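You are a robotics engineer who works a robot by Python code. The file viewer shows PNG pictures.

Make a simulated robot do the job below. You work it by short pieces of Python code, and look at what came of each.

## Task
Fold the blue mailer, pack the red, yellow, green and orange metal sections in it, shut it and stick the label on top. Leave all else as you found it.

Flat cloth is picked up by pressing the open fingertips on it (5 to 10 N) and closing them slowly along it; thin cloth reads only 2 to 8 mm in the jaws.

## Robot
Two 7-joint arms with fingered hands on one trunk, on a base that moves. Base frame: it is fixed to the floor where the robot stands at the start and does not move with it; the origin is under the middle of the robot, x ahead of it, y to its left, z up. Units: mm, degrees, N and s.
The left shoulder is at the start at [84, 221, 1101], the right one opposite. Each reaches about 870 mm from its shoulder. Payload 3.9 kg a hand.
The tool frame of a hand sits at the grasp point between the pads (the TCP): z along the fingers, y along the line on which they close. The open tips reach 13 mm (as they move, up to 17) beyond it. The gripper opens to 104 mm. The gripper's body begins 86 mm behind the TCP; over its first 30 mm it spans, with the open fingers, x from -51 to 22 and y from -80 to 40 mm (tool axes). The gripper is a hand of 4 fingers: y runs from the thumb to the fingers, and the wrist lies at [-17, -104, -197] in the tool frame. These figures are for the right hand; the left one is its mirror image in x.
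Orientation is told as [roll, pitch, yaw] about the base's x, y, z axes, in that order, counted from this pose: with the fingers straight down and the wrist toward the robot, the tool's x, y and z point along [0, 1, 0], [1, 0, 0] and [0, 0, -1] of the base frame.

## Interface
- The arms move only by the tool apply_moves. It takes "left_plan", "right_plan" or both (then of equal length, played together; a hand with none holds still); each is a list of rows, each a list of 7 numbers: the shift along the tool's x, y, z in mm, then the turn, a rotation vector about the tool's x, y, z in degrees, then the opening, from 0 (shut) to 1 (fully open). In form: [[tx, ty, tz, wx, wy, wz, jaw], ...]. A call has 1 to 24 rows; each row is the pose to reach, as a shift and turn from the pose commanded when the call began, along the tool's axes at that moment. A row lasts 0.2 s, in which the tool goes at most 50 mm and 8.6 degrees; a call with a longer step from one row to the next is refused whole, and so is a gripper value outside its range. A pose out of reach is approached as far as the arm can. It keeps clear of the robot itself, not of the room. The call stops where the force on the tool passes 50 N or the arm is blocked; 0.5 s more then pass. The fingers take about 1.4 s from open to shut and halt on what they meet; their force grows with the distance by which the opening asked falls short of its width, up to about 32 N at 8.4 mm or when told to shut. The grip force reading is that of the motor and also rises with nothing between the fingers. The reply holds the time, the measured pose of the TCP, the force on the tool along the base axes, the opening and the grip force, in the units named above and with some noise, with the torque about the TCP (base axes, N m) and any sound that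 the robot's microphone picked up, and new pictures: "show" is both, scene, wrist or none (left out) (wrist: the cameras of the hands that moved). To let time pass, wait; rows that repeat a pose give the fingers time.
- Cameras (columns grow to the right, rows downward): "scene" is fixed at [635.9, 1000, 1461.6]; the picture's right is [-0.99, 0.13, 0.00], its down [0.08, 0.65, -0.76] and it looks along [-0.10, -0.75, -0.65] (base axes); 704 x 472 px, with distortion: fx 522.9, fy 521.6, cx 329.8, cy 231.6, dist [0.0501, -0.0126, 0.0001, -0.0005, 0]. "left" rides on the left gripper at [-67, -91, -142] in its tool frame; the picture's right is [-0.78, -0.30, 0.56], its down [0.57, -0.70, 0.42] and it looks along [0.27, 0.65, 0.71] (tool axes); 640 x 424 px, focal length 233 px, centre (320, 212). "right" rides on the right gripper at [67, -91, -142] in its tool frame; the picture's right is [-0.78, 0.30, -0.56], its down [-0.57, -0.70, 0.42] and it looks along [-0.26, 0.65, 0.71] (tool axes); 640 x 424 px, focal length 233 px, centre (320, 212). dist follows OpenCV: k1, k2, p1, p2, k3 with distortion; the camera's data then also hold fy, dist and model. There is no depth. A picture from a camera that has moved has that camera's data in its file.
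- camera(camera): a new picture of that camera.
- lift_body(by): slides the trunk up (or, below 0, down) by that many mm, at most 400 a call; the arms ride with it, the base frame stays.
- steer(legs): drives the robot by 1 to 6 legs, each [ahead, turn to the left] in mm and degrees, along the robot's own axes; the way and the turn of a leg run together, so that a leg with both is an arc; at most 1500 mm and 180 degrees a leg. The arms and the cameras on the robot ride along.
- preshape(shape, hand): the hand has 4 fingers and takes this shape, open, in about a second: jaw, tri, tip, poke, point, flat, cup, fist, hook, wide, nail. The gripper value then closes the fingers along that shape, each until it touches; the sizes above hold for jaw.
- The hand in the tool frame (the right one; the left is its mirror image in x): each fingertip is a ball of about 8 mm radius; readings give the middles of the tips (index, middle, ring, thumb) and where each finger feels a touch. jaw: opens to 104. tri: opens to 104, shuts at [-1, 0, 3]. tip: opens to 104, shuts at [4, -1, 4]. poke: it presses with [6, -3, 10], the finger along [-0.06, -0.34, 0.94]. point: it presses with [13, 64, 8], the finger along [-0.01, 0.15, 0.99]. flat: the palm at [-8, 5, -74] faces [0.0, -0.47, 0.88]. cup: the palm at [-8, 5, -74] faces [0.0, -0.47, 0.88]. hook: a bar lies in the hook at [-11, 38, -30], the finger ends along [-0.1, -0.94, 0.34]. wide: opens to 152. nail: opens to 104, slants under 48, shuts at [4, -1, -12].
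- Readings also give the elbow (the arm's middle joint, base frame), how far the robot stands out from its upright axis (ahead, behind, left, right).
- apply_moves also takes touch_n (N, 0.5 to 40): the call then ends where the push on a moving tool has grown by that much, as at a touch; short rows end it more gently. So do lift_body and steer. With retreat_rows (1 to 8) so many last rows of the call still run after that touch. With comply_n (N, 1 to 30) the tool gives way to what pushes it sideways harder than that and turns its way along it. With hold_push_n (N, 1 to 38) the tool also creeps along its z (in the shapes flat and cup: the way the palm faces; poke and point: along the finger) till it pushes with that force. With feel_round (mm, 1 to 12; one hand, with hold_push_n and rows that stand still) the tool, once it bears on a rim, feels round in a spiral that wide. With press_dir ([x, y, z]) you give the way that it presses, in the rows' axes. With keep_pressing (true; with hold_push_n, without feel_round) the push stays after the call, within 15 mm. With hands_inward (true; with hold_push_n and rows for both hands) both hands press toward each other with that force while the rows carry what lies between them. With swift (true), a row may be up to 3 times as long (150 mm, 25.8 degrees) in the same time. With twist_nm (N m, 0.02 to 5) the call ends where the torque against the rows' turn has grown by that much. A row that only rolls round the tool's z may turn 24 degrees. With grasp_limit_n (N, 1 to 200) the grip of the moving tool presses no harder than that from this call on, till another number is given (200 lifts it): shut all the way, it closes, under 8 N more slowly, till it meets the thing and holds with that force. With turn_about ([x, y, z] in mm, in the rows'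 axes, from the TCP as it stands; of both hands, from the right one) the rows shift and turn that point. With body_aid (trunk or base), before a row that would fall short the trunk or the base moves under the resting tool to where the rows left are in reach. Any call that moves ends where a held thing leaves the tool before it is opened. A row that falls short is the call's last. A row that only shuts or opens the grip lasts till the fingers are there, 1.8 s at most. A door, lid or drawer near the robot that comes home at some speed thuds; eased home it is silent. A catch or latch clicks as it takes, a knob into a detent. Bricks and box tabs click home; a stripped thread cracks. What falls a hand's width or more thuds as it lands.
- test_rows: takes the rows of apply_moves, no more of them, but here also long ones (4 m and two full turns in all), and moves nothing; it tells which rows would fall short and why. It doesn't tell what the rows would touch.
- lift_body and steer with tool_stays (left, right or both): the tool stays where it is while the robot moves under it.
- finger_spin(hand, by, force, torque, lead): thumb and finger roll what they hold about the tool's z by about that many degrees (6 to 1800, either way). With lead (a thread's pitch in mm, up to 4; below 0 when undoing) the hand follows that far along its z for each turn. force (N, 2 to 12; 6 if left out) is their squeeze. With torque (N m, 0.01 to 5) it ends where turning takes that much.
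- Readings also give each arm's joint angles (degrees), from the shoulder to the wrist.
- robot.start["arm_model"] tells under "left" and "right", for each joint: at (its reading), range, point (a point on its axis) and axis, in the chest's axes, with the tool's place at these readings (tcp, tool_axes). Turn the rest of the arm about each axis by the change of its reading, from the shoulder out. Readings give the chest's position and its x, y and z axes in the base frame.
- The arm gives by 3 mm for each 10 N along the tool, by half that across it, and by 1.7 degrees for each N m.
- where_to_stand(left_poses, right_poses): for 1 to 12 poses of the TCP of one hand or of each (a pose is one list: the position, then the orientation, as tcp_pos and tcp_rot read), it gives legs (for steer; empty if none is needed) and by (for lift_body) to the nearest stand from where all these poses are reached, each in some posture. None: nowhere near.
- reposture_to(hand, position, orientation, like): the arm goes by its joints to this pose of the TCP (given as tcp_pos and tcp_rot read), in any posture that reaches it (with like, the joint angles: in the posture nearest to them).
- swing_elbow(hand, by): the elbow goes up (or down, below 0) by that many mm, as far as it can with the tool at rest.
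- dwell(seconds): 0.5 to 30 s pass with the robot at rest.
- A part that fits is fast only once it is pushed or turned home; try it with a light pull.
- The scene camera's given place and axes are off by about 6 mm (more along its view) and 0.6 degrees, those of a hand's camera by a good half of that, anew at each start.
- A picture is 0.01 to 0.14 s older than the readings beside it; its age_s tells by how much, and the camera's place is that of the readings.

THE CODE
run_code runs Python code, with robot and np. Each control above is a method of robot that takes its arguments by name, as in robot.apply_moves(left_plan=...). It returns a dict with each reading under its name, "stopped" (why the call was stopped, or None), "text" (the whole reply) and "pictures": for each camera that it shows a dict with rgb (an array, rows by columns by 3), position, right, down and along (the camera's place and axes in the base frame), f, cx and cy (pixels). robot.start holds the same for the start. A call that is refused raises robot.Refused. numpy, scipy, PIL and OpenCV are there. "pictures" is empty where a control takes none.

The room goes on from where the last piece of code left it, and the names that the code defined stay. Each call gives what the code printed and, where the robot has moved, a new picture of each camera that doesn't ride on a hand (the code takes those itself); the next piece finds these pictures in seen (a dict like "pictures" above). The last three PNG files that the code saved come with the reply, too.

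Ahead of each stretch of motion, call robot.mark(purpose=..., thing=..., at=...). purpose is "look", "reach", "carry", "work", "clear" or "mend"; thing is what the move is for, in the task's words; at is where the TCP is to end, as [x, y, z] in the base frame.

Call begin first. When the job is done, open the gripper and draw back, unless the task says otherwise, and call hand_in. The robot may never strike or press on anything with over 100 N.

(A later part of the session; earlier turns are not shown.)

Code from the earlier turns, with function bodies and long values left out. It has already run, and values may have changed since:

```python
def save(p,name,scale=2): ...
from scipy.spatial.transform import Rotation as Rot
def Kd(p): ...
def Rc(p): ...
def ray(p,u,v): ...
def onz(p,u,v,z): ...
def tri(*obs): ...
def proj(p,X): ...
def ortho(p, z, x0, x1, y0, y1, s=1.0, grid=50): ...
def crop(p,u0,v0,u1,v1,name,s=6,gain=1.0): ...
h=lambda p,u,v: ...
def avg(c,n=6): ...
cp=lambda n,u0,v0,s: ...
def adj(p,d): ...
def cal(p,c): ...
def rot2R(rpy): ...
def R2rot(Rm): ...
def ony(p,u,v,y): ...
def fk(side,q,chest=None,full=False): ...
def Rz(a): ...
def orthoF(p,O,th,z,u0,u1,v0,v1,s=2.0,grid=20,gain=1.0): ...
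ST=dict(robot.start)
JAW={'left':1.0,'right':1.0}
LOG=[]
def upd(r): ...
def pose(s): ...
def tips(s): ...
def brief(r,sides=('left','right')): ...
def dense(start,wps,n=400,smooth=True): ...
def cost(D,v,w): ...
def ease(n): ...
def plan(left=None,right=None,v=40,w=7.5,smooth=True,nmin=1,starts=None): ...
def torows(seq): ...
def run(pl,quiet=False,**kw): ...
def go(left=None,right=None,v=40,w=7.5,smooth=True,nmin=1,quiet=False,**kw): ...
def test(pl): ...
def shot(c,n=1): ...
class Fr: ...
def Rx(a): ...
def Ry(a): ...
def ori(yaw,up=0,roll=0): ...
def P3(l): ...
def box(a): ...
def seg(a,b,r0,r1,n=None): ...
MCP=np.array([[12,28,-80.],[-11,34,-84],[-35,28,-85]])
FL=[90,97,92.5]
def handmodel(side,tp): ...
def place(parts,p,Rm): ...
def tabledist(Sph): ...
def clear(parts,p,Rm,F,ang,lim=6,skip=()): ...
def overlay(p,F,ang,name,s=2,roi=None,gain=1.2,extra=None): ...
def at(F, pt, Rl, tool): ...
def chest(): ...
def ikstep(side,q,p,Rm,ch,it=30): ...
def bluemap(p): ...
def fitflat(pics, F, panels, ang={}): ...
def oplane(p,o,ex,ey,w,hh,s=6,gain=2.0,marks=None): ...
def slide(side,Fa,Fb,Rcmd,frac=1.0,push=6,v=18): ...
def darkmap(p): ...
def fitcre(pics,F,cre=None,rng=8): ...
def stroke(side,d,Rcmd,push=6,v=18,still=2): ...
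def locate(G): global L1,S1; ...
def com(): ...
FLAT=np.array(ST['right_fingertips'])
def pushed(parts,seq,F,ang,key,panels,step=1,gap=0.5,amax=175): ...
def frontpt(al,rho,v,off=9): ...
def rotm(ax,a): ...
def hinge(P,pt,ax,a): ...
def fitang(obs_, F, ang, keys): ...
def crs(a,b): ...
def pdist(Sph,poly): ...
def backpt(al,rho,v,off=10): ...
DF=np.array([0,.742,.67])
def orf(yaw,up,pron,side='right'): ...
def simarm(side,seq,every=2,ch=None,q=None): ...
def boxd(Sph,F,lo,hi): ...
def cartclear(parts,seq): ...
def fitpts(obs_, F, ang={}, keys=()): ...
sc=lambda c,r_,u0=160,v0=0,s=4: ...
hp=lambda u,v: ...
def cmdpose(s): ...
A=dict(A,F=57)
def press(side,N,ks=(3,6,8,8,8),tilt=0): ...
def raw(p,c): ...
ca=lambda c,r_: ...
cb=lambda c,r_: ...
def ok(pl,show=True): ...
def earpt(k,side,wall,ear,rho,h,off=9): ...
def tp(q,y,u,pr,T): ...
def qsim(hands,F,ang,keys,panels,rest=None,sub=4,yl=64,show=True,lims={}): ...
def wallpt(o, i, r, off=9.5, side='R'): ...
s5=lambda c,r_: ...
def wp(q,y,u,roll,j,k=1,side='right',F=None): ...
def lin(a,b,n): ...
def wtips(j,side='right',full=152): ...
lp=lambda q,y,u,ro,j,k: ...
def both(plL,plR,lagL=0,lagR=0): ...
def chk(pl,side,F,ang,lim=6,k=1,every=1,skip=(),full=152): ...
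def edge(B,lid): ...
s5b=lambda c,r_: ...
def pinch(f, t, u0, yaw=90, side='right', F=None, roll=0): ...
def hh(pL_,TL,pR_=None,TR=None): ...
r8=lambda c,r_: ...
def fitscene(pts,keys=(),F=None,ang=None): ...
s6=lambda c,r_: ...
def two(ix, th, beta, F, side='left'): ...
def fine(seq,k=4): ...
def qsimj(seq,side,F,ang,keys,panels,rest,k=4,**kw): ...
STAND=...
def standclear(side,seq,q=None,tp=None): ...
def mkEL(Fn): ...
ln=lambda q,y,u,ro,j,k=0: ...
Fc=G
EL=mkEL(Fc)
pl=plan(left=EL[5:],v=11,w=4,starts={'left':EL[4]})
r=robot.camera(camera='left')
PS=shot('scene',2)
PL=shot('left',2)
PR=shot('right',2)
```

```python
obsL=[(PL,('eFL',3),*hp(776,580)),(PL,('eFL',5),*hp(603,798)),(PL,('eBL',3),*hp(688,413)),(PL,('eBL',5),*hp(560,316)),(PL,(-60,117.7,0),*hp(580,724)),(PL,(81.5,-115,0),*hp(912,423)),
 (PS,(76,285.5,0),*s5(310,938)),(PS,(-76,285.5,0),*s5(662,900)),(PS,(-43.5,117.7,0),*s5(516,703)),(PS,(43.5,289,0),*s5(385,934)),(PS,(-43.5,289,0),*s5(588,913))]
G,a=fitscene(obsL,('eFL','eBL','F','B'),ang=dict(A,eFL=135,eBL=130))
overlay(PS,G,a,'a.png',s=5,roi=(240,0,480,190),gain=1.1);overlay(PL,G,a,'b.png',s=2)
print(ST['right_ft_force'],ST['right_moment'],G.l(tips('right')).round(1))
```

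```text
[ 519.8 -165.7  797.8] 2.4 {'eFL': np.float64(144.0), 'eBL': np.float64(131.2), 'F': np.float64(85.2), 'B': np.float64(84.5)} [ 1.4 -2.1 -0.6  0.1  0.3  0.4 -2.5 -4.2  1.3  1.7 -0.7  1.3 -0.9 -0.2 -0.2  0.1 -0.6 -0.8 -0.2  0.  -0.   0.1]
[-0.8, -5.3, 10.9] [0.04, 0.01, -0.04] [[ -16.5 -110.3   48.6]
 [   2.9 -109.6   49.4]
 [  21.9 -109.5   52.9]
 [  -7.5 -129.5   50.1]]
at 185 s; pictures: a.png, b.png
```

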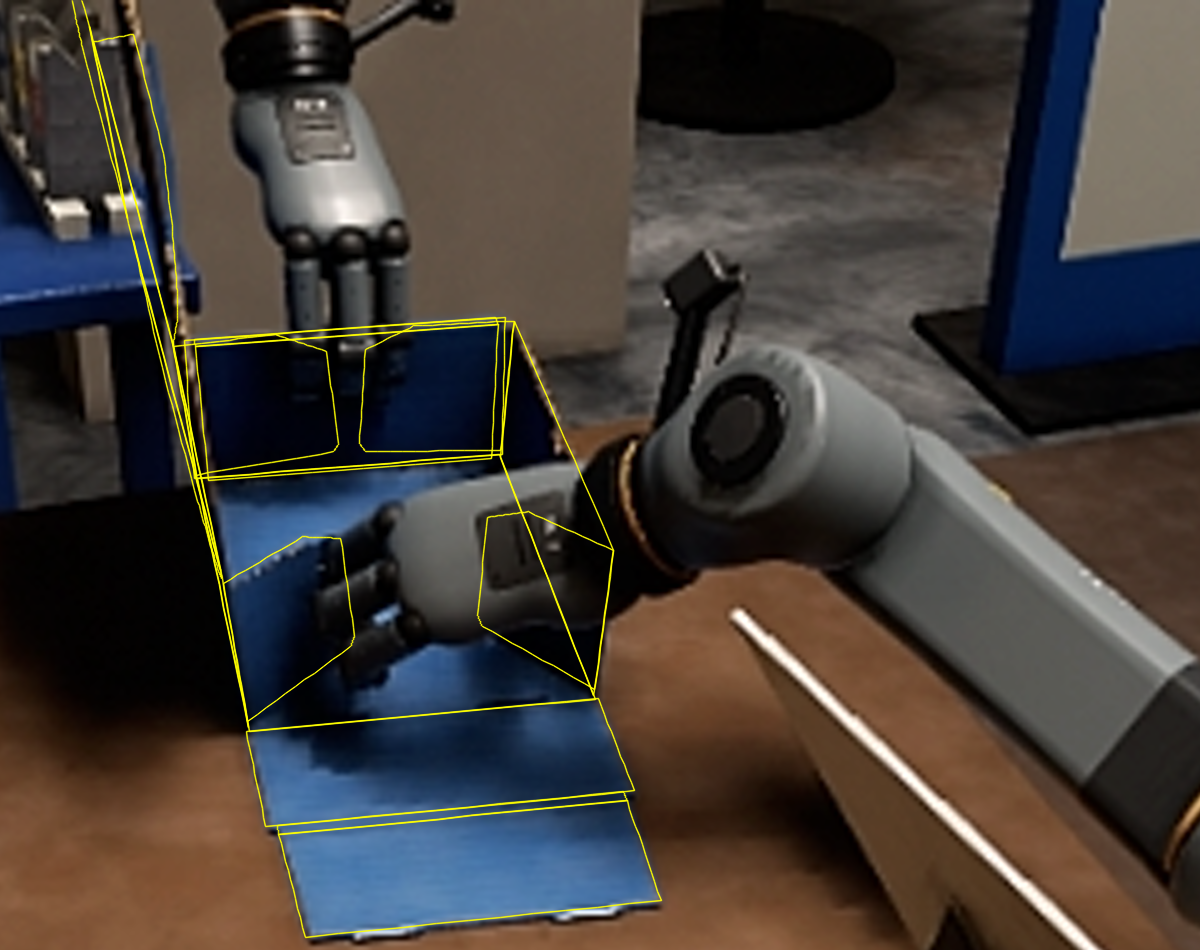

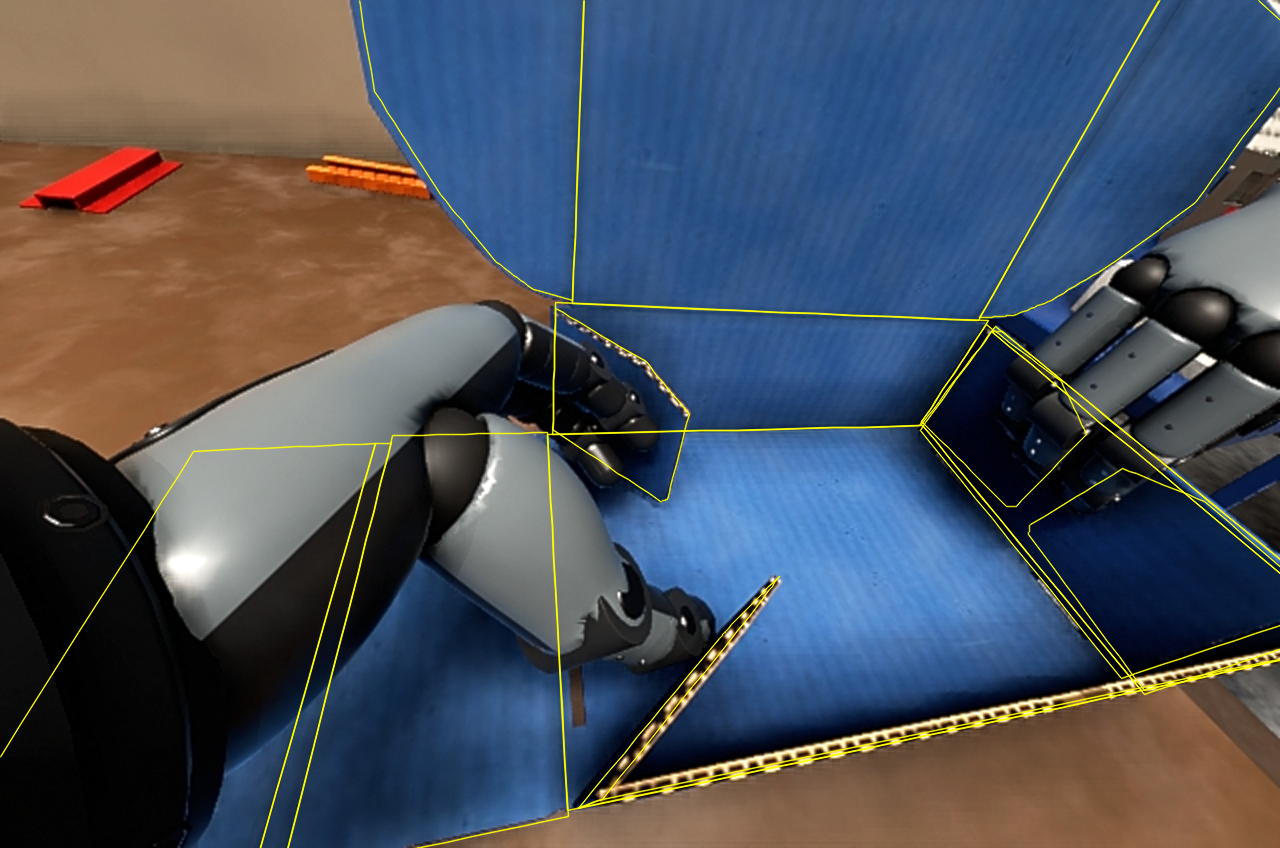

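```python
Fc=G;A.update(a);A['lid']=0
print(MCP,FL)
print(handmodel('right',wtips(1))['middle'].round()[::2])
pL0=(*pose('left'),JAW['left'])
for yaw in(-20,-35,-50,-65):
  for roll in(0,-15,-30):
    for up in(-4,-15):
        T=wtips(1,'left');Rl=ori(yaw,up,roll);k=int(np.argmin((T[:3]@Rl.T)[:,2]))
        w0=lp((-20,200,70),(yaw+5)/2,up,(roll-45)/2,.7,k);w1=lp((-30,305,7),yaw,up,roll,1,k)
        pl=plan(left=[w0,w1]);q=ST['left_joint angles']
        for p,Rm,j in pl['left']: q,e,pts=ikstep('left',q,p,Rm,chest())
        print(yaw,roll,up,'k',k,'stand',min(standclear('left',pl['left'])),'e%.0f'%e,q.round(),'tips',Fc.l(w1[0]+T@w1[1].T).round().astype(int).tolist())
```

```text
[[ 12.  28. -80.]
 [-11.  34. -84.]
 [-35.  28. -85.]] [90, 97, 92.5]
[[-11.  34. -84.  11.]
 [-11.  43. -78.  11.]
 [-11.  52. -72.  11.]
 [-11.  61. -67.  10.]
 [-11.  71. -61.  10.]
 [-11.  80. -55.  10.]
 [-11.  81. -50.  10.]
 [-11.  84. -40.   9.]
 [-11.  86. -29.   9.]
 [-11.  85. -24.   9.]
 [-11.  84. -13.   8.]]
-20 0 -4 k 1 stand 80 e0 [ 13.  73. -57. 142.  15. -61.  64.] tips [[-39, 281, 8], [-30, 305, 7], [-21, 329, 9], [-191, 352, 20]]
-20 0 -15 k 1 stand 78 e0 [ 23.  71. -55. 142.  36. -72.  58.] tips [[-39, 281, 8], [-30, 305, 7], [-21, 329, 9], [-186, 350, 52]]
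-20 -15 -4 k 2 stand 72 e0 [  9.  75. -51. 142.  25. -48.  66.] tips [[-47, 258, 20], [-38, 281, 12], [-30, 305, 7], [-199, 329, 28]]
-20 -15 -15 k 2 stand 76 e0 [ 17.  72. -47. 142.  46. -62.  60.] tips [[-44, 257, 19], [-37, 281, 12], [-30, 305, 7], [-192, 326, 60]]
-20 -30 -4 k 2 stand 34 e0 [  7.  83. -48. 140.  40. -29.  64.] tips [[-44, 262, 32], [-37, 283, 18], [-30, 305, 7], [-197, 332, 37]]
-20 -30 -15 k 2 stand 36 e0 [ 11.  77. -39. 140.  61. -48.  56.] tips [[-40, 260, 31], [-35, 282, 18], [-30, 305, 7], [-189, 329, 68]]
-35 0 -4 k 1 stand 47 e0 [ 16.  83. -57. 141.  27. -46.  48.] tips [[-45, 284, 8], [-30, 305, 7], [-15, 326, 9], [-174, 392, 20]]
-35 0 -15 k 1 stand 63 e0 [ 24.  78. -54. 140.  46. -62.  40.] tips [[-45, 284, 8], [-30, 305, 7], [-15, 326, 9], [-169, 389, 52]]
-35 -15 -4 k 2 stand 35 e0 [ 16.  85. -54. 141.  45. -36.  44.] tips [[-58, 263, 20], [-44, 284, 12], [-30, 305, 7], [-187, 371, 28]]
-35 -15 -15 k 2 stand 48 e0 [ 21.  78. -47. 139.  62. -55.  39.] tips [[-56, 262, 19], [-43, 284, 12], [-30, 305, 7], [-181, 367, 60]]
-35 -30 -4 k 2 stand -7 e0 [ 23.  90. -55. 137.  81. -26.  25.] tips [[-55, 267, 32], [-43, 286, 18], [-30, 305, 7], [-185, 374, 37]]
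-35 -30 -15 k 2 stand 1 e0 [ 18.  81. -40. 134.  84. -48.  30.] tips [[-51, 264, 31], [-41, 284, 18], [-30, 305, 7], [-177, 369, 68]]
-50 0 -4 k 1 stand 12 e0 [ 25.  88. -60. 138.  47. -35.  23.] tips [[-50, 288, 8], [-30, 305, 7], [-10, 321, 9], [-146, 426, 20]]
-50 0 -15 k 1 stand 36 e0 [ 28.  81. -54. 137.  59. -55.  19.] tips [[-50, 288, 8], [-30, 305, 7], [-10, 321, 9], [-143, 422, 52]]
-50 -15 -4 k 2 stand -3 e0 [ 28.  89. -58. 136.  76. -33.  11.] tips [[-68, 272, 20], [-49, 288, 12], [-30, 305, 7], [-165, 410, 28]]
-50 -15 -15 k 2 stand 18 e0 [ 26.  81. -48. 135.  78. -55.  15.] tips [[-67, 270, 19], [-49, 288, 12], [-30, 305, 7], [-160, 404, 60]]
-50 -30 -4 k 2 stand -49 e0 [ 29.  87. -53. 127. 110. -39.  -9.] tips [[-64, 275, 32], [-47, 290, 18], [-30, 305, 7], [-161, 412, 37]]
-50 -30 -15 k 2 stand -25 e0 [ 26.  79. -43. 126.  99. -57.   7.] tips [[-61, 271, 31], [-46, 288, 18], [-30, 305, 7], [-156, 405, 68]]
-65 0 -4 k 1 stand -22 e0 [ 34.  89. -63. 132.  75. -34. -10.] tips [[-54, 294, 8], [-30, 305, 7], [-7, 316, 9], [-111, 452, 20]]
-65 0 -15 k 1 stand 11 e0 [ 33.  82. -55. 132.  72. -54.  -4.] tips [[-54, 294, 8], [-30, 305, 7], [-7, 315, 9], [-109, 447, 52]]
-65 -15 -4 k 2 stand -41 e0 [ 34.  86. -57. 128. 101. -42. -20.] tips [[-75, 283, 20], [-53, 294, 12], [-30, 305, 7], [-133, 441, 28]]
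-65 -15 -15 k 2 stand -7 e0 [ 32.  79. -49. 128.  90. -60.  -7.] tips [[-74, 281, 19], [-52, 293, 12], [-30, 305, 7], [-130, 435, 60]]
-65 -30 -4 k 2 stand -51 e0 [ 35.  81. -53. 116. 119. -55. -27.] tips [[-70, 285, 32], [-51, 295, 18], [-30, 305, 7], [-129, 442, 37]]
-65 -30 -15 k 2 stand -47 e0 [ 33.  75. -46. 117. 107. -68. -10.] tips [[-68, 280, 31], [-50, 293, 18], [-30, 305, 7], [-126, 434, 68]]
at 185 s; pictures: none, as the robot has not moved
```

```python
print(FLAT,DF)
for i,L in enumerate(LOG[-48:]):
    print(len(LOG)-48+i,L.get('clock'),L['right_shape'] if 'right_shape' in L else '',np.round(L['right_tcp_pos']),np.round(L['right_tcp_rot']),np.round(L['right_ft_force'],0),'| L',np.round(L['left_tcp_pos']),np.round(L['left_tcp_rot']),np.round(L['left_ft_force'],0),L['left_grip_width'],L.get('heard',''))
```

```text
[[ 16.9  96.2 -24.7]
 [-11.2 106.1 -19.4]
 [-39.8  96.6 -24.1]
 [ 39.9  56.  -47. ]] [0.  0.7 0.7]
29 62.7 flat [ 550. -343.  851.] [-36.   9. 128.] [11. -4. 15.] | L [395. -89. 793.] [ 23.  -2. -81.] [-0.  2. 23.] 151.7 
30 64.2 flat [ 561. -335.  861.] [-40.  13. 132.] [ 4. -0.  5.] | L [395. -89. 793.] [ 23.  -2. -81.] [-1.  4. 23.] 151.5 
31 66.2 flat [ 562. -335.  861.] [-40.  13. 132.] [1. 1. 5.] | L [395. -89. 793.] [ 23.  -2. -81.] [-0.  2. 24.] 151.5 
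32 68.2 flat [ 562. -334.  860.] [-40.  13. 132.] [ 4. -1.  5.] | L [395. -89. 792.] [ 23.  -2. -81.] [-1.  2. 25.] 152.0 
33 71.1 flat [ 649. -370.  855.] [-38.  12. 133.] [ 0. -0.  0.] | L [395. -89. 792.] [ 23.  -2. -81.] [-1.  3. 24.] 151.6 
34 76.8 flat [ 211. -349.  812.] [ 0.  0. 57.] [-0. -0.  1.] | L [441. -76. 796.] [  6.   0. -86.] [ 0.  0. -1.] 151.2 
35 78.2 flat [ 210. -348.  814.] [ 0.  0. 56.] [-0.  0. -0.] | L [443. -76. 788.] [  7.  -0. -86.] [-2.  6. 24.] 152.2 
36 79.4 flat [ 248. -336.  830.] [ 0. -0. 54.] [-1. -0. -1.] | L [442. -76. 790.] [  7.  -1. -86.] [-1.  6. 23.] 152.2 
37 82.4 flat [ 247. -338.  830.] [ 0. -0. 54.] [-1. -0. -1.] | L [442. -77. 790.] [  7.  -1. -86.] [-1.  3. 24.] 152.1 
38 85.4 flat [ 248. -338.  830.] [-0. -0. 54.] [-2.  0. -1.] | L [442. -77. 790.] [  8.  -1. -86.] [ 0.  5. 23.] 151.7 
39 88.4 flat [ 248. -337.  831.] [-0. -0. 54.] [-1.  0.  0.] | L [442. -77. 790.] [  7.  -1. -86.] [-0.  4. 22.] 152.0 
40 91.5 flat [ 248. -337.  831.] [-0. -0. 54.] [-1. -0. -0.] | L [443. -78. 789.] [  8.  -1. -86.] [ 0.  3. 23.] 151.9 
41 93.3 flat [ 314. -352.  818.] [-0. -1. 66.] [-4. -1.  0.] | L [443. -77. 789.] [  7.  -1. -86.] [ 1.  3. 23.] 151.8 
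42 94.8 flat [ 314. -350.  821.] [-0. -1. 66.] [-1.  2.  2.] | L [443. -77. 789.] [  7.  -1. -86.] [ 1.  3. 24.] 151.5 
43 97.8 flat [ 228. -449.  818.] [ 0.  1. 62.] [ 0. -1.  1.] | L [443. -78. 789.] [  7.  -1. -86.] [ 0.  3. 24.] 151.7 
44 100.3 flat [ 315. -353.  830.] [10.  0. 68.] [-3. -0.  0.] | L [443. -77. 789.] [  7.  -1. -86.] [ 1.  4. 23.] 150.9 
45 101.8 flat [ 321. -353.  826.] [11. -1. 69.] [-4. -1.  4.] | L [443. -78. 789.] [  7.  -0. -86.] [ 2.  2. 22.] 152.0 
46 106.5 flat [ 424. -376.  833.] [  0.   8. 106.] [ 1. -1.  0.] | L [443. -78. 789.] [  7.  -1. -86.] [-1.  3. 26.] 152.1 
47 110.2 flat [ 617. -445.  841.] [-28.  15. 122.] [1. 0. 0.] | L [443. -78. 789.] [  7.  -1. -86.] [-0.  2. 26.] 151.9 
48 113.7 flat [ 432. -367.  837.] [ 0.  8. 79.] [-0. -1. -0.] | L [443. -78. 789.] [  7.  -1. -86.] [-0.  3. 25.] 151.9 
49 118.2 flat [ 407. -504.  882.] [ 0.  1. 80.] [-1. -0.  0.] | L [443. -79. 789.] [  7.  -1. -86.] [ 1.  2. 24.] 152.0 
50 124.3 flat [ 429. -384.  930.] [-0.  6. 92.] [ 0. -1.  2.] | L [443. -78. 789.] [  7.  -1. -86.] [ 0.  2. 24.] 150.8 
51 127.0 flat [ 428. -359.  902.] [-1. 12. 92.] [-0.  3.  6.] | L [443. -78. 789.] [  7.  -1. -86.] [ 1. -1. 23.] 151.7 
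52 127.9 wide [ 428. -360.  901.] [-1. 12. 92.] [1. 2. 4.] | L [443. -78. 789.] [  7.  -1. -86.] [ 0.  2. 23.] 151.6 
53 130.6 wide [ 422. -312.  890.] [  0. -26.  90.] [-1. -2.  1.] | L [443. -78. 789.] [  7.  -1. -86.] [-0.  1. 24.] 151.7 
54 131.8 wide [ 415. -307.  888.] [ -0. -24.  90.] [ 1. -2.  3.] | L [443. -78. 789.] [  7.  -1. -86.] [-1.  1. 24.] 151.6 
55 134.5 wide [ 415. -307.  887.] [ -0. -24.  90.] [-2. -1.  5.] | L [263. -86. 877.] [  2.   1. -85.] [-0. -0. -1.] 150.8 
56 136.0 wide [ 418. -310.  887.] [ -0. -24.  90.] [ 1. -1.  4.] | L [296. -87. 847.] [  2.   0. -86.] [-2.  0. -0.] 150.8 
57 137.9 wide [ 416. -316.  889.] [ -0. -24.  90.] [-1. -1.  3.] | L [ 312. -178.  850.] [  2.   0. -91.] [-2.  0. -0.] 150.8 
58 139.1 wide [ 418. -314.  886.] [ -1. -25.  90.] [ 1. -6. 15.] | L [ 324. -180.  847.] [  2.  -0. -91.] [-4.  1. -0.] 150.8 
59 143.5 wide [ 417. -313.  885.] [ -1. -25.  90.] [ 1. -1. 12.] | L [ 673. -163. 1028.] [  0. -21. -28.] [-1.  0.  1.] 94.5 
60 147.3 wide [ 416. -313.  885.] [ -0. -24.  90.] [ 1. -1.  3.] | L [ 474. -152. 1070.] [ -0. -21. -28.] [ 0. -1.  1.] 93.1 
61 149.4 wide [ 418. -308.  851.] [ 0. -3. 89.] [ 1.  3. 17.] | L [ 473. -149. 1071.] [ -0. -21. -28.] [1. 0. 1.] 93.4 
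62 150.6 wide [ 417. -306.  850.] [-0. -3. 89.] [-1.  2. 23.] | L [ 473. -150. 1072.] [ -0. -21. -28.] [0. 0. 0.] 95.4 
63 154.3 wide [ 417. -306.  850.] [ 0. -3. 89.] [ 0.  4. 13.] | L [ 298. -195.  841.] [  8.  -0. -83.] [0. 1. 0.] 152.1 
64 156.2 wide [ 421. -309.  852.] [ 0. -3. 88.] [ 2. -1.  1.] | L [ 313. -197.  845.] [  8.  -0. -84.] [-2.  0. -1.] 152.1 
65 158.4 wide [ 418. -310.  851.] [ 0. -3. 88.] [1. 1. 1.] | L [ 326. -234.  870.] [ 12.   0. -73.] [ 1. -1.  1.] 152.1 
66 159.9 wide [ 418. -310.  851.] [ 0. -3. 88.] [ 1. -0. -0.] | L [ 323. -237.  846.] [ 13.  -2. -73.] [ 1. -1. 11.] 152.0 
67 162.0 wide [ 418. -310.  851.] [ 0. -3. 88.] [-0. -1.  0.] | L [ 332. -293.  876.] [  9.  -9. -51.] [-0.  1.  0.] 86.4 
68 164.4 wide [ 417. -309.  852.] [-0. -3. 88.] [ 4. -2. -0.] | L [ 329. -296.  868.] [ 10. -12. -51.] [ 0.  3. 25.] 65.7 
69 165.2 wide [ 417. -310.  852.] [-0. -3. 88.] [ 1. -2.  1.] | L [ 329. -296.  868.] [ 11. -12. -51.] [ 5.  0. 25.] 65.7 
70 165.9 wide [ 417. -309.  852.] [-0. -3. 88.] [ 1. -2.  0.] | L [ 330. -296.  868.] [ 11. -12. -51.] [ 4. -0. 25.] 65.6 
71 167.4 wide [ 417. -309.  852.] [-0. -3. 88.] [ 2. -2.  0.] | L [ 330. -296.  866.] [ 11. -14. -51.] [ 3.  3. 39.] 65.6 
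72 169.7 wide [ 419. -310.  852.] [-0. -3. 88.] [-1.  1.  1.] | L [ 330. -296.  866.] [ 11. -14. -52.] [ 6. -0. 39.] 65.6 
73 171.2 wide [ 420. -312.  851.] [-0. -3. 88.] [ 1.  0. -0.] | L [ 314. -287.  894.] [  9.  -9. -51.] [-0.  0. -0.] 64.5 click, click
74 176.4 wide [ 518. -286.  849.] [ 0. -2. 98.] [-2. -2. 11.] | L [447.  29. 870.] [-44.  -0.  21.] [-1. -0.  0.] 150.6 
75 179.5 wide [ 519. -286.  849.] [ 0. -2. 98.] [-1. -1.  8.] | L [501.  16. 830.] [-45.  -0.   9.] [1. 1. 2.] 143.8 
76 182.5 wide [ 518. -288.  849.] [-0. -2. 98.] [-1. -5. 11.] | L [508. -74. 844.] [-45.   0.  10.] [-0.  0.  0.] 117.7
at 185 s; pictures: none, as the robot has not moved
```

```python
FLATL=FLAT*[-1,1,1];HFL=handmodel('left',FLATL)
def fl(q,y,u,pr,k=1,F=None): return (*at(F or Fc,q,orf(y,u,pr,'left'),FLATL[k]),1.0)
def wl(o,i,r,u,off=9.5): p=wallpt(o,i,r,off,'L');return (u,p[1],p[2])
def armtest(side,wps,start,q=None,tp=None,ch=None,show=True):
    pl=plan(**{side:wps},starts={side:start});q0=np.array(ST[side+'_joint angles'] if q is None else q,float);q=q0;es=[];sc=[];Q=[]
    for p,Rm,j in pl[side]:
        q,e,pts=ikstep(side,q,p,Rm,ch or chest());es.append(e);Q.append(np.r_[q,pts[3]])
        S_=np.r_[np.concatenate(list(place(handmodel(side,wtips(j,side) if tp is None else tp),p,Rm).values())),seg(pts[2],pts[3],60,62),seg(pts[3],pts[5],58,50),seg(pts[5],pts[6],55,50)]
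        sc.append(min(pdist(S_,P_).min() for P_ in STAND))
    if show: print('  e',np.round(max(es)),'stand',np.round(sc).astype(int).tolist(),'\n  q4max',np.round(np.array(Q)[:,3].max()),'end',Q[-1].round().tolist())
    return q,pl
for y0,y1,u0 in((-30,-60,15),(-40,-70,15),(-30,-75,8),(-45,-60,10)):
    print(y0,y1,u0)
    stage=fl((-45,290,85),y0,5,0)
    q,_=armtest('left',[two((36,150,56),(-30,152),45,Fc),two((30,205,75),(-36,207),35,Fc),(*stage[:2],.33)],pL0)
    W=[fl((-52,303,12),y0,u0,0),fl((-30,262,8),y0,u0,0),fl(wl(30,0,45,-25),y0-5,u0,0),fl(wl(60,0,50,-15),(y0+y1)/2,u0,0),fl(wl(90,0,55,-5),y1+5,u0,0),fl(wl(90,45,55,0),y1,u0-10,0),fl(wl(90,80,55,5),y1,-12,0)]
    q,_=armtest('left',W,stage,q,FLATL)
    w=W[-1]
    q,_=armtest('left',[pinch((62,85),(140,50),5,90,'left'),pinch((110,50),(131,50),5,90,'left')],w,q)
```

```text
-30 -60 15
  e 97.0 stand [80, 76, 68, 61, 67, 68, 71, 76, 80, 73, 51, 40, 38] 
  q4max 144.0 end [2.0, 98.0, -48.0, 144.0, 5.0, -40.0, 72.0, 92.0, 513.0, 1172.0]
  e 97.0 stand [38, 48, 71, 59, 59, 73, 84, 93, 100, 95, 90, 86, 82, 82, 82] 
  q4max 144.0 end [73.0, 54.0, -77.0, 126.0, 68.0, -61.0, 34.0, 328.0, 382.0, 1149.0]
  e 0.0 stand [82, 78, 71, 61, 51, 40, 28, 15, 19, 28, 34, 37] 
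  q4max 126.0 end [69.0, 47.0, -77.0, 104.0, 96.0, -41.0, -26.0, 338.0, 360.0, 1119.0]
-40 -70 15
  e 60.0 stand [80, 76, 68, 61, 67, 66, 65, 66, 66, 61, 57, 40, 34, 35] 
  q4max 144.0 end [6.0, 104.0, -49.0, 144.0, 12.0, -25.0, 63.0, 95.0, 509.0, 1203.0]
  e 60.0 stand [35, 43, 49, 29, 27, 40, 51, 58, 64, 69, 76, 87, 102, 113, 117] 
  q4max 144.0 end [94.0, 57.0, -96.0, 123.0, 83.0, -44.0, 20.0, 331.0, 366.0, 1235.0]
  e 0.0 stand [117, 113, 102, 87, 71, 52, 33, 16, 28, 39, 48, 52] 
  q4max 123.0 end [80.0, 48.0, -88.0, 104.0, 106.0, -33.0, -29.0, 348.0, 350.0, 1165.0]
-30 -75 8
  e 97.0 stand [80, 76, 68, 61, 67, 68, 71, 76, 80, 73, 51, 40, 38] 
  q4max 144.0 end [2.0, 98.0, -48.0, 144.0, 5.0, -40.0, 72.0, 92.0, 513.0, 1172.0]
  e 97.0 stand [38, 46, 64, 61, 75, 88, 88, 81, 82, 76, 68, 70, 72, 72, 72] 
  q4max 144.0 end [73.0, 54.0, -74.0, 120.0, 80.0, -59.0, 8.0, 328.0, 383.0, 1151.0]
  e 0.0 stand [72, 68, 60, 49, 38, 26, 14, 17, 26, 31, 33] 
  q4max 120.0 end [66.0, 46.0, -73.0, 104.0, 93.0, -44.0, -26.0, 334.0, 361.0, 1104.0]
-45 -60 10
  e 44.0 stand [80, 76, 68, 62, 68, 65, 63, 61, 58, 51, 48, 36, 30, 31] 
  q4max 144.0 end [10.0, 105.0, -51.0, 144.0, 20.0, -20.0, 53.0, 96.0, 507.0, 1212.0]
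  e 44.0 stand [31, 37, 35, 16, 24, 36, 53, 76, 95, 100, 94, 89, 85, 83] 
  q4max 144.0 end [74.0, 54.0, -78.0, 126.0, 68.0, -61.0, 34.0, 329.0, 382.0, 1152.0]
  e 0.0 stand [83, 79, 72, 62, 52, 41, 29, 16, 19, 28, 35, 37] 
  q4max 126.0 end [70.0, 47.0, -77.0, 104.0, 96.0, -41.0, -26.0, 339.0, 359.0, 1121.0]
at 185 s; pictures: none, as the robot has not moved
```

```python
print(chest())
c0=chest()
def chup(dz,dx=0,dy=0): return (np.array(c0[0])+[dx,dy,dz],c0[1])
for dz in(80,130,180):
  for y0,y1,u0 in((-35,-70,15),):
    print(dz,y0,y1,u0);ch=chup(dz);q=ST['left_joint angles']
    for f in np.linspace(0,1,8): q,e,_=ikstep('left',q,*pL0[:2],chup(dz*f))
    stage=fl((-45,280,75),y0,5,0)
    q,_=armtest('left',[two((36,150,56),(-30,152),45,Fc),two((30,205,75),(-36,207),35,Fc),(*stage[:2],.33)],pL0,q,ch=ch)
    W=[fl((-52,303,12),y0,u0,0),fl((-30,262,8),y0,u0,0),fl(wl(30,0,45,-25),y0-5,u0,0),fl(wl(60,0,50,-15),(y0+y1)/2,u0,0),fl(wl(90,0,55,-5),y1+5,u0,0),fl(wl(90,45,55,0),y1,u0-10,0),fl(wl(90,80,55,5),y1,-12,0)]
    q,_=armtest('left',W,stage,q,FLATL,ch=ch)
    w=W[-1]
    q,_=armtest('left',[pinch((62,85),(140,50),5,90,'left'),pinch((110,50),(131,50),5,90,'left')],w,q,ch=ch)
```

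```text
(array([  -1.3,    0.2, 1158.5]), array([[ 1.,  0., -0.],
       [-0.,  1., -0.],
       [ 0.,  0.,  1.]]))
80 -35 -70 15
  e 0.0 stand [114, 106, 91, 79, 82, 78, 76, 78, 75, 73, 76, 83, 87] 
  q4max 137.0 end [11.0, 83.0, -67.0, 137.0, -8.0, -34.0, 70.0, 111.0, 506.0, 1178.0]
  e 0.0 stand [87, 78, 61, 41, 45, 58, 68, 71, 71, 72, 83, 111, 151, 187, 204] 
  q4max 137.0 end [118.0, 35.0, -139.0, 116.0, 59.0, -5.0, 57.0, 345.0, 246.0, 1392.0]
  e 0.0 stand [204, 197, 179, 155, 130, 106, 85, 65, 86, 109, 127, 135] 
  q4max 116.0 end [98.0, 32.0, -134.0, 91.0, 39.0, 18.0, 50.0, 374.0, 264.0, 1290.0]
130 -35 -70 15
  e 0.0 stand [133, 124, 105, 89, 90, 83, 80, 80, 75, 73, 76, 83, 87] 
  q4max 128.0 end [12.0, 77.0, -73.0, 128.0, -16.0, -31.0, 75.0, 117.0, 497.0, 1198.0]
  e 0.0 stand [87, 78, 61, 41, 45, 58, 68, 71, 71, 74, 86, 116, 157, 190, 204] 
  q4max 128.0 end [109.0, 32.0, -141.0, 106.0, 23.0, -2.0, 89.0, 364.0, 247.0, 1396.0]
  e 0.0 stand [204, 196, 178, 151, 122, 95, 72, 56, 71, 91, 107, 115] 
  q4max 106.0 end [81.0, 33.0, -122.0, 78.0, 5.0, 19.0, 71.0, 368.0, 288.0, 1261.0]
180 -35 -70 15
  e 0.0 stand [152, 141, 119, 99, 97, 89, 84, 80, 75, 73, 76, 83, 87] 
  q4max 117.0 end [13.0, 71.0, -76.0, 117.0, -24.0, -28.0, 81.0, 123.0, 485.0, 1218.0]
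  e 0.0 stand [87, 78, 61, 41, 45, 58, 68, 71, 71, 77, 90, 119, 161, 191, 203] 
  q4max 117.0 end [100.0, 29.0, -140.0, 93.0, -16.0, 3.0, 123.0, 376.0, 248.0, 1395.0]
  e 0.0 stand [203, 195, 175, 145, 115, 92, 77, 69, 78, 89, 99, 105] 
  q4max 93.0 end [64.0, 30.0, -105.0, 63.0, -28.0, 27.0, 88.0, 343.0, 293.0, 1229.0]
at 185 s; pictures: none, as the robot has not moved
```

```python
p0,R0_,j0=EL[-1]
d=lambda u,v,z: Fc.R@np.array([u,v,z],float)
pl1=plan(left=[(p0+d(6,-7,0),R0_,j0)],v=6,starts={'left':EL[-1]})
pl2=plan(left=[(p0+d(6,40,1),R0_,j0),(p0+d(2,115,8),R0_,j0)],v=22,starts={'left':pl1['left'][-1]})
pl={'left':pl1['left']+pl2['left'][1:]}
assert ok(pl);print(standclear('left',pl['left']))
robot.mark(purpose='work',thing='blue mailer: left ears',at=pl['left'][-1][0].round().tolist())
r=run(pl);print(Fc.l(tips('left')).round())
robot.mark(purpose='reach',thing='blue mailer: left side wall',at=(pl['left'][-1][0]+[0,0,90]).round().tolist())
r=upd(robot.lift_body(by=90,tool_stays='right'));brief(r);print(r['chest position'])
r=upd(robot.preshape(shape='flat',hand='left'));JAW['left']=1.0;print(r['left_fingertips'])
PS=shot('scene',2);overlay(PS,Fc,dict(A,eFL=80,eBL=76),'a.png',s=5,roi=(240,0,480,190),gain=1.1)
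PL=shot('left',2);overlay(PL,Fc,dict(A,eFL=80,eBL=76),'b.png',s=2)
```

```text
[80, 79, 78, 77, 75, 72, 69, 65, 61, 59]
t 185.9 stopped: stopped in row 4 (left hand): the held thing left the tool; the commanded pose is now the measured one
  left [515.2, -78.6, 844.6] [-45.1, 0.2, 9.6] F [1.3, 0.3, -0.3] M [0.01, 0.01, -0.02] w 49.2 gf 0.0 elb [193.1, 333.2, 915.0] q [20.5, 29.4, -56.5, 113.7, -1.5, -52.2, 102.3]
  * left_touch : [[-15.4, 38.1, 6.4], None, None, [-2.9, -41.8, 6.2]]
  * right_touch : [[7.6, 7.3, 2.5], [-11.0, 6.0, 2.4], [-29.8, 4.3, -0.3], [0.1, -2.7, 0.5]]
  * left joints allow a turn about the tool's z of : [360.0, -110.0]
  * stopped in row 4 (left hand) : the held thing left the tool; the commanded pose is now the measured one
[[ 32.  82.  51.]
 [ 31.  97.  36.]
 [ 29. 113.  24.]
 [-33.  80.  45.]]
t 187.8 stopped: None
  left [516.4, -79.9, 932.7] [-45.1, 0.1, 9.6] F [-0.3, -0.4, 0.0] M [0.0, -0.02, 0.01] w 49.9 gf 0.0 elb [192.4, 335.7, 1005.2] q [20.6, 29.4, -56.7, 113.6, -1.6, -52.1, 102.5]
  right [520.8, -286.8, 849.5] [0.0, -2.2, 97.9] F [-0.4, -0.5, -0.2] M [0.03, -0.01, -0.03] w 10.8 gf 32.1 elb [241.4, -458.3, 1186.7] q [46.0, 68.6, -61.9, 85.0, 122.1, -65.1, -88.3]
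  * right_touch : [[8.1, 7.9, 2.8], [-10.8, 6.5, 2.5], [-29.9, 4.0, -0.9], [0.4, -3.1, 0.6]]
[0.7, -0.8, 1247.1]
[[-16.1, 90.8, -18.9], [10.6, 97.6, -10.2], [38.0, 90.9, -17.5], [-46.2, 52.6, -45.2]]
at 189 s; pictures: scene, a.png, b.png
```

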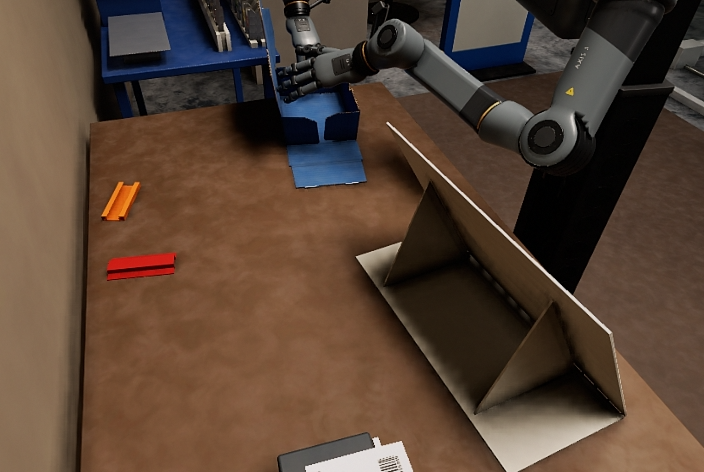

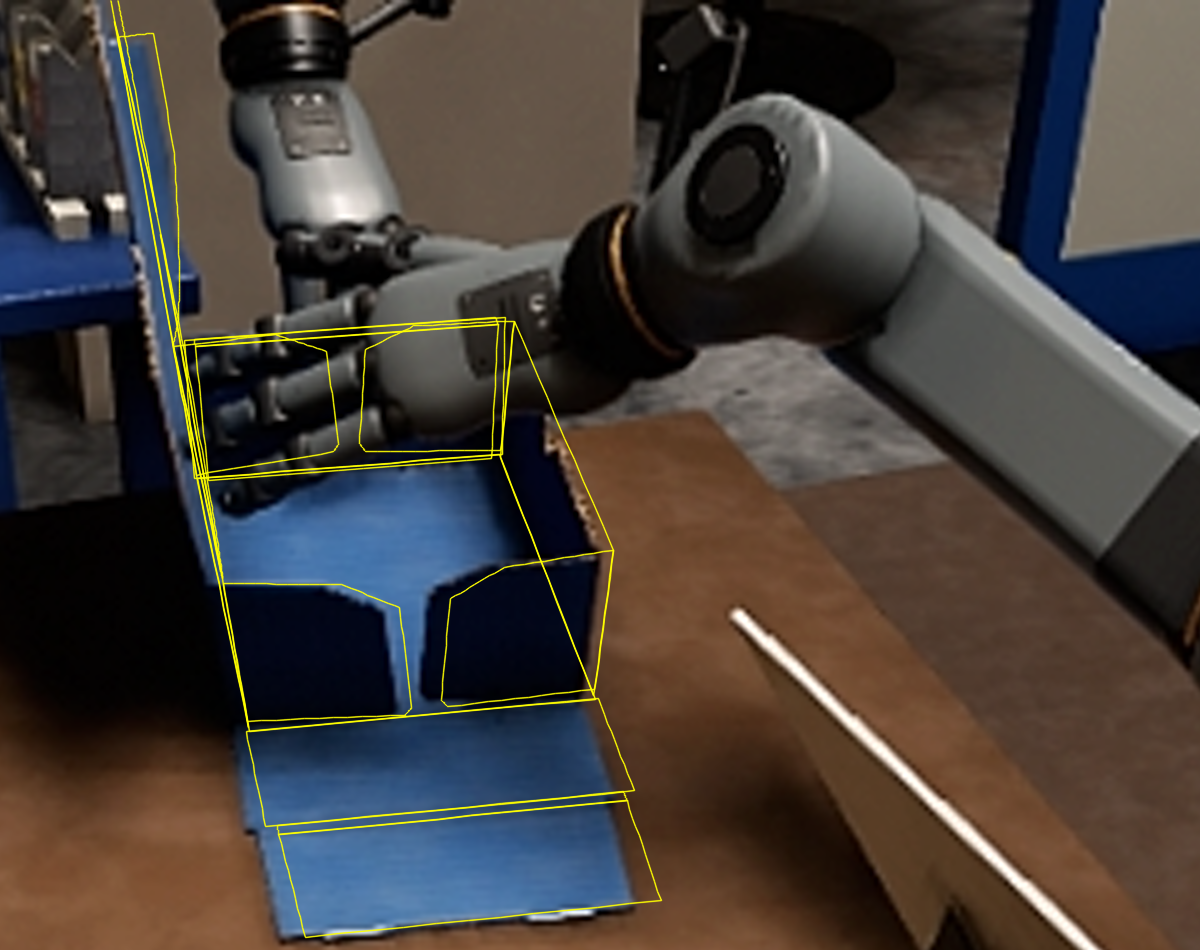

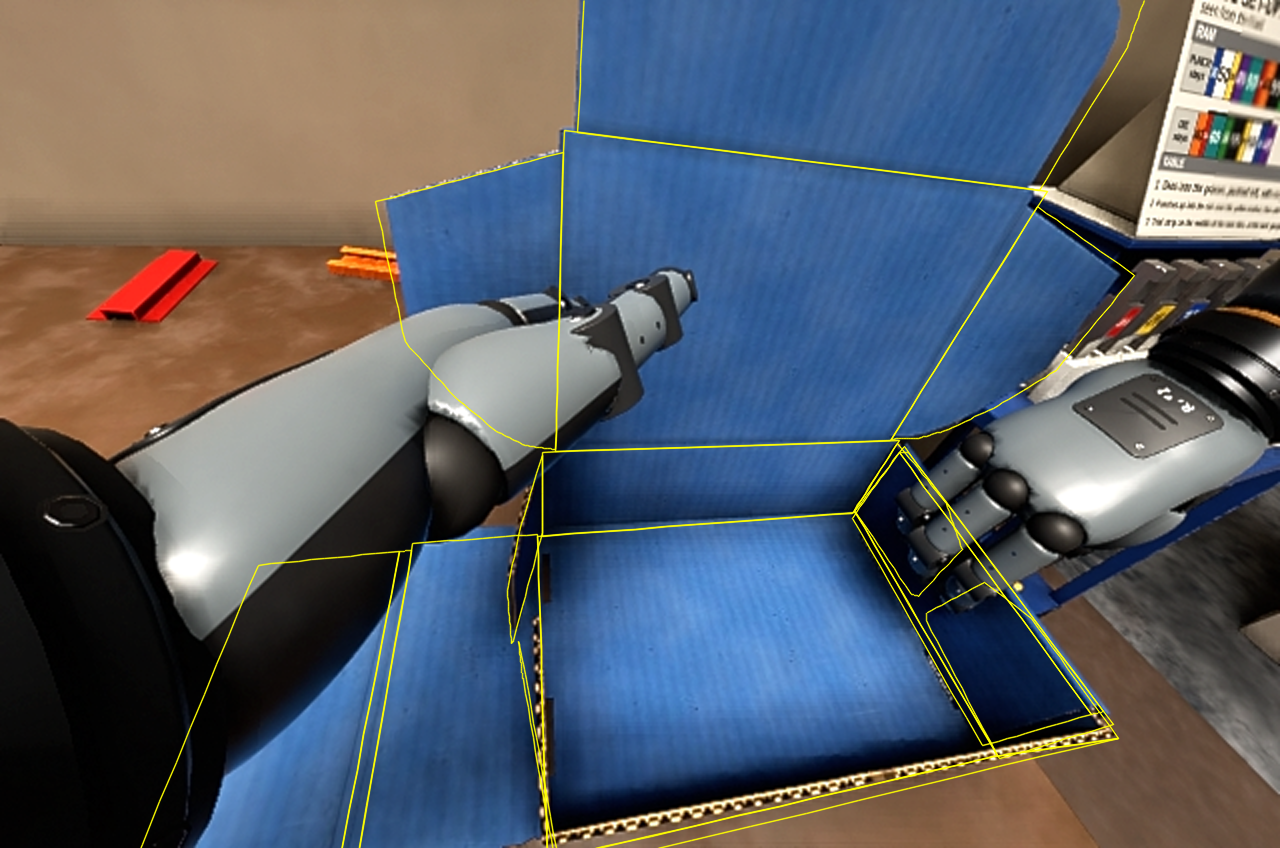

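```python
PS=shot('scene',3);PL=shot('left',2)
obs=[(PS,(76,285.5,0),*s5(280,939)),(PS,(-76,285.5,0),*s5(633,909)),(PS,(43.5,289,0),*s5(352,936)),(PS,(-43.5,289,0),*s5(560,918)),
(PL,(81.5,-115,0),*hp(856,514)),(PL,('eFL',5),*hp(546,838)),(PL,('eFL',4),*hp(537,620)),(PL,('eBL',5),*hp(533,462)),(PL,('eBL',4),*hp(511,605)),(PS,('eFL',5),*s5(592,558)),(PS,('eFL',4),*s5(428,592)),(PS,('eBL',4),*s5(382,612)),(PL,('lid',2),*hp(563,130)),(PL,('lid',1),*hp(1045,191))]
G,a=fitscene(obs,('eFL','eBL','F','B','lid'),ang=dict(A,eFL=85,eBL=77))
overlay(PS,G,a,'a.png',s=5,roi=(240,0,480,190),gain=1.1);overlay(PL,G,a,'b.png',s=2)
print(G.l(tips('right')).round(1),G.l(tips('left')).round(1),ST['left_ft_force'],ST['right_ft_force'])
```

```text
[ 523.1 -163.1  797.8] 0.8 {'eFL': np.float64(87.5), 'eBL': np.float64(73.5), 'F': np.float64(87.8), 'B': np.float64(97.5), 'lid': np.float64(-19.1)} [ -0.4   0.2   0.8   0.1   0.9   0.5   0.5   0.6  -5.7  -0.4  -1.1  -2.7   0.   22.9   4.4   3.4   0.3 -23.    0.3  -0.2  10.1  -4.4  -4.   -0.2   0.4   2.3  -0.3   3.3]
[[ -14.1 -113.7   50. ]
 [   5.3 -112.5   50.7]
 [  24.2 -112.9   53.6]
 [  -4.5 -132.6   51.4]] [[ 83.7  99.2 160. ]
 [ 88.4 112.7 134.9]
 [ 78.  135.9 120.5]
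 [ 46.4  90.9 199.9]] [-0.8, -0.6, -0.1] [0.6, 0.4, -0.3]
at 189 s; pictures: a.png, b.png
```

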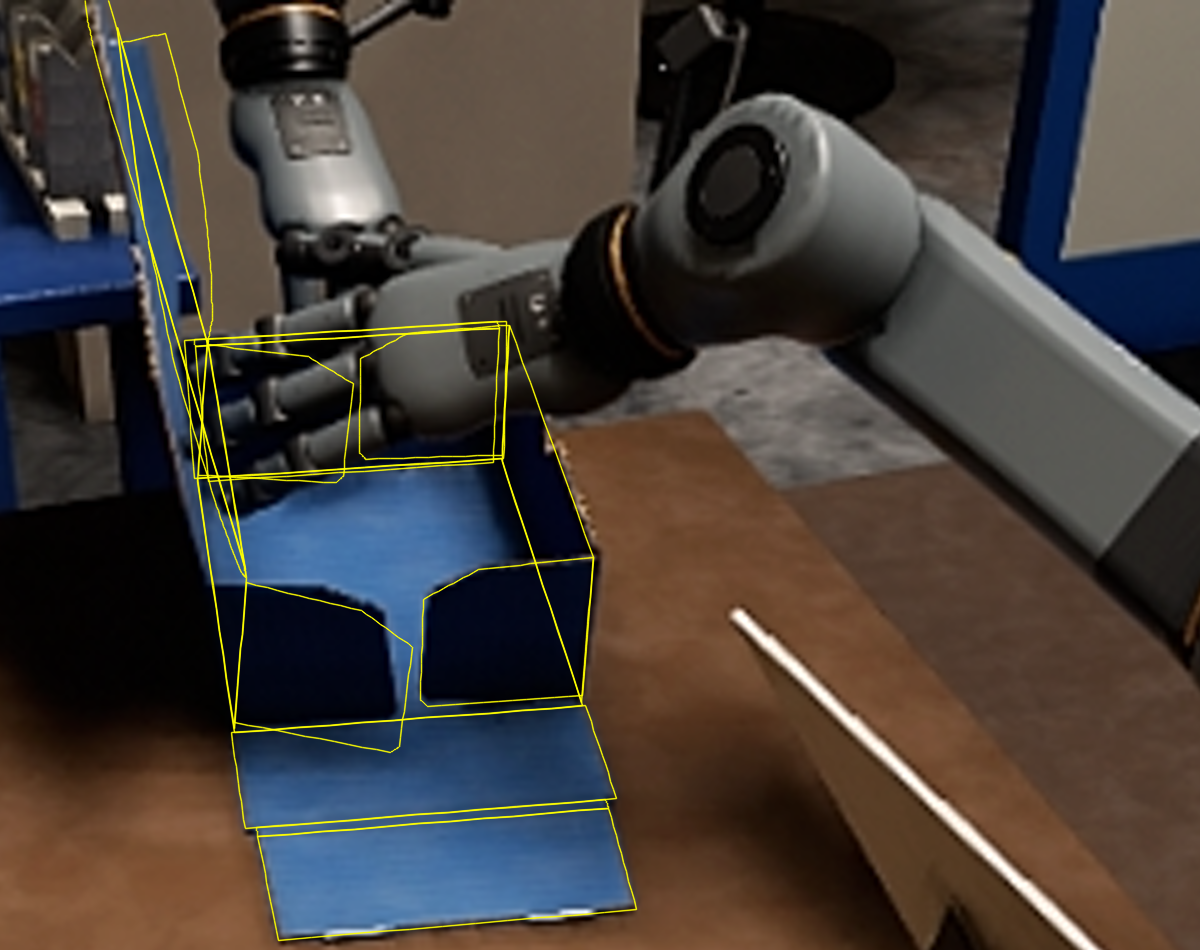

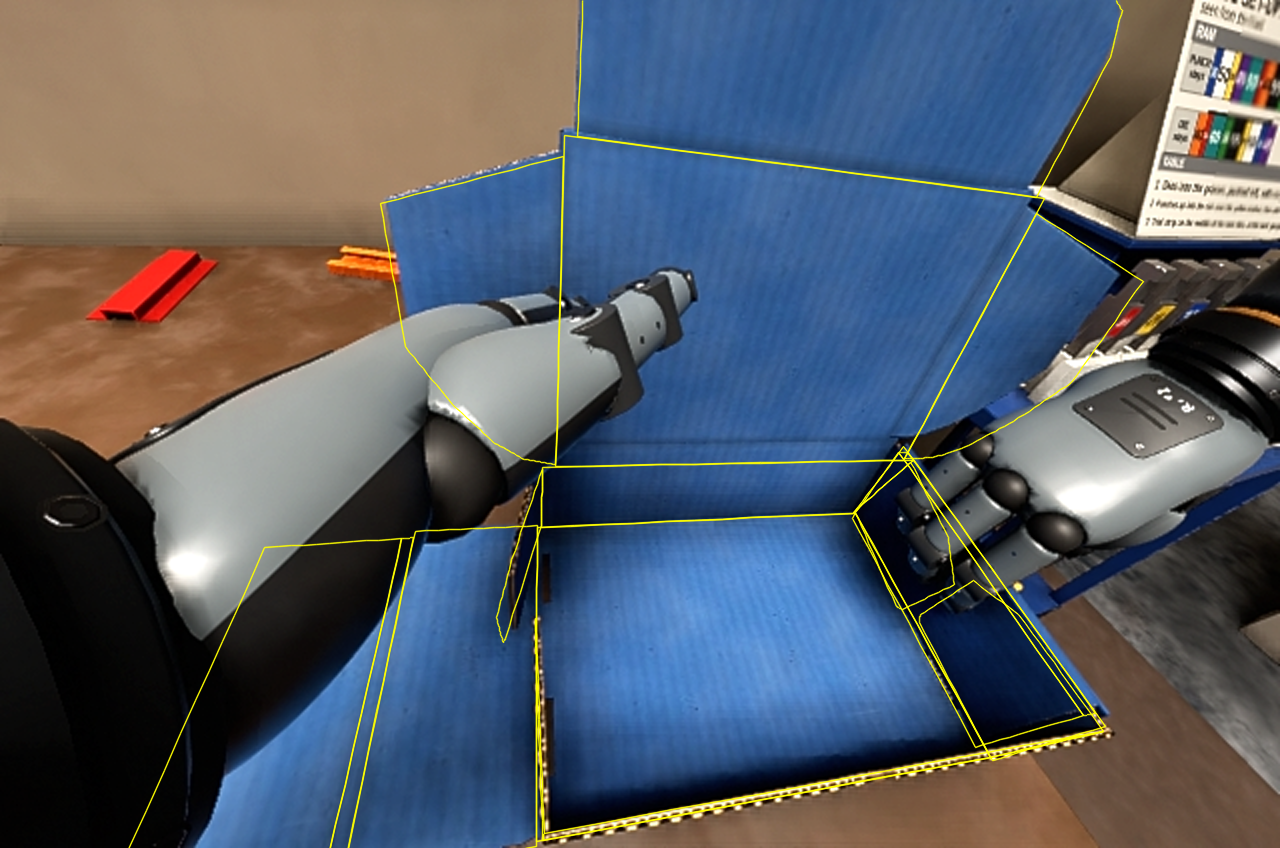

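```python
Fc=G;A.update(eFL=87.5,eBL=76,F=87,B=85,lid=-3)
def turn_about(P,pt,axis,ang):
    Q=Rot.from_rotvec(np.array(axis,float)*np.radians(ang)).as_matrix();return (pt+Q@(P[0]-pt),Q@P[1],P[2])
class FT:
    def __init__(s,F,ang):
        pt=F.w([0,-126,-1.8]);Q=Rot.from_rotvec(F.R[:,0]*np.radians(ang)).as_matrix();s.R=Q@F.R;s.o=pt+Q@(F.o-pt);s.th=F.th
    def w(s,P): return np.array(P,float)@s.R.T+s.o
    def l(s,P): return (np.array(P,float)-s.o)@s.R
pR0=(*pose('right'),0.0);dn=(pR0[0]+[0,0,-5],pR0[1],0.0)
tipR=turn_about((dn[0]+d(0,-2,0),dn[1],0.0),Fc.w([0,-126,-1.8]),Fc.R[:,0],5.5)
plR={'right':plan(right=[dn],v=3)['right']+plan(right=[tipR],v=2,w=1.5,starts={'right':dn})['right'][1:]}
pL0=(*pose('left'),1.0)
WL=[(pL0[0]+d(-45,50,0),Rot.from_matrix([pL0[1],fl((0,0,0),-35,12,0)[1]]).mean([.8,.2]).as_matrix(),1.0),fl((-25,285,100),-25,8,-10),fl((-66,322,45),-35,13,0),fl((-68,318,11),-35,15,0)]
plL=plan(left=WL,v=36,w=7)
pl=both(plL,plR,0,len(plL['left'])-len(plR['right'])-1)
print(len(plL['left']),len(plR['right']))
for i,(p,Rm,j) in enumerate(plL['left']): print(i,Fc.l(p+Rm@FLATL[1]).round(),clear(HFL,p,Rm,FT(Fc,5.5),A,10))
print(standclear('left',plL['left'],tp=FLATL),ok(pl))
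```

```text
15 8
0 [ 96. 121. 141.] index-lid:2 index-dL:1 middle-dL:-6 ring-dL:1
1 [ 88. 127. 143.] index-dL:9 middle-dL:-2
2 [ 71. 140. 147.] 
3 [ 52. 159. 153.] 
4 [ 36. 181. 153.] 
5 [ 22. 204. 148.] 
6 [ 10. 226. 139.] 
7 [ -2. 247. 128.] 
8 [-14. 268. 114.] 
9 [-26. 287.  99.] 
10 [-41. 304.  86.] 
11 [-55. 319.  68.] 
12 [-66. 322.  44.] 
13 [-68. 321.  21.] 
14 [-68. 318.  11.] index-table:7 middle-table:5 ring-table:7
[120, 121, 126, 133, 138, 142, 142, 126, 110, 96, 76, 52, 36, 27, 25] True
at 189 s; pictures: scene
```

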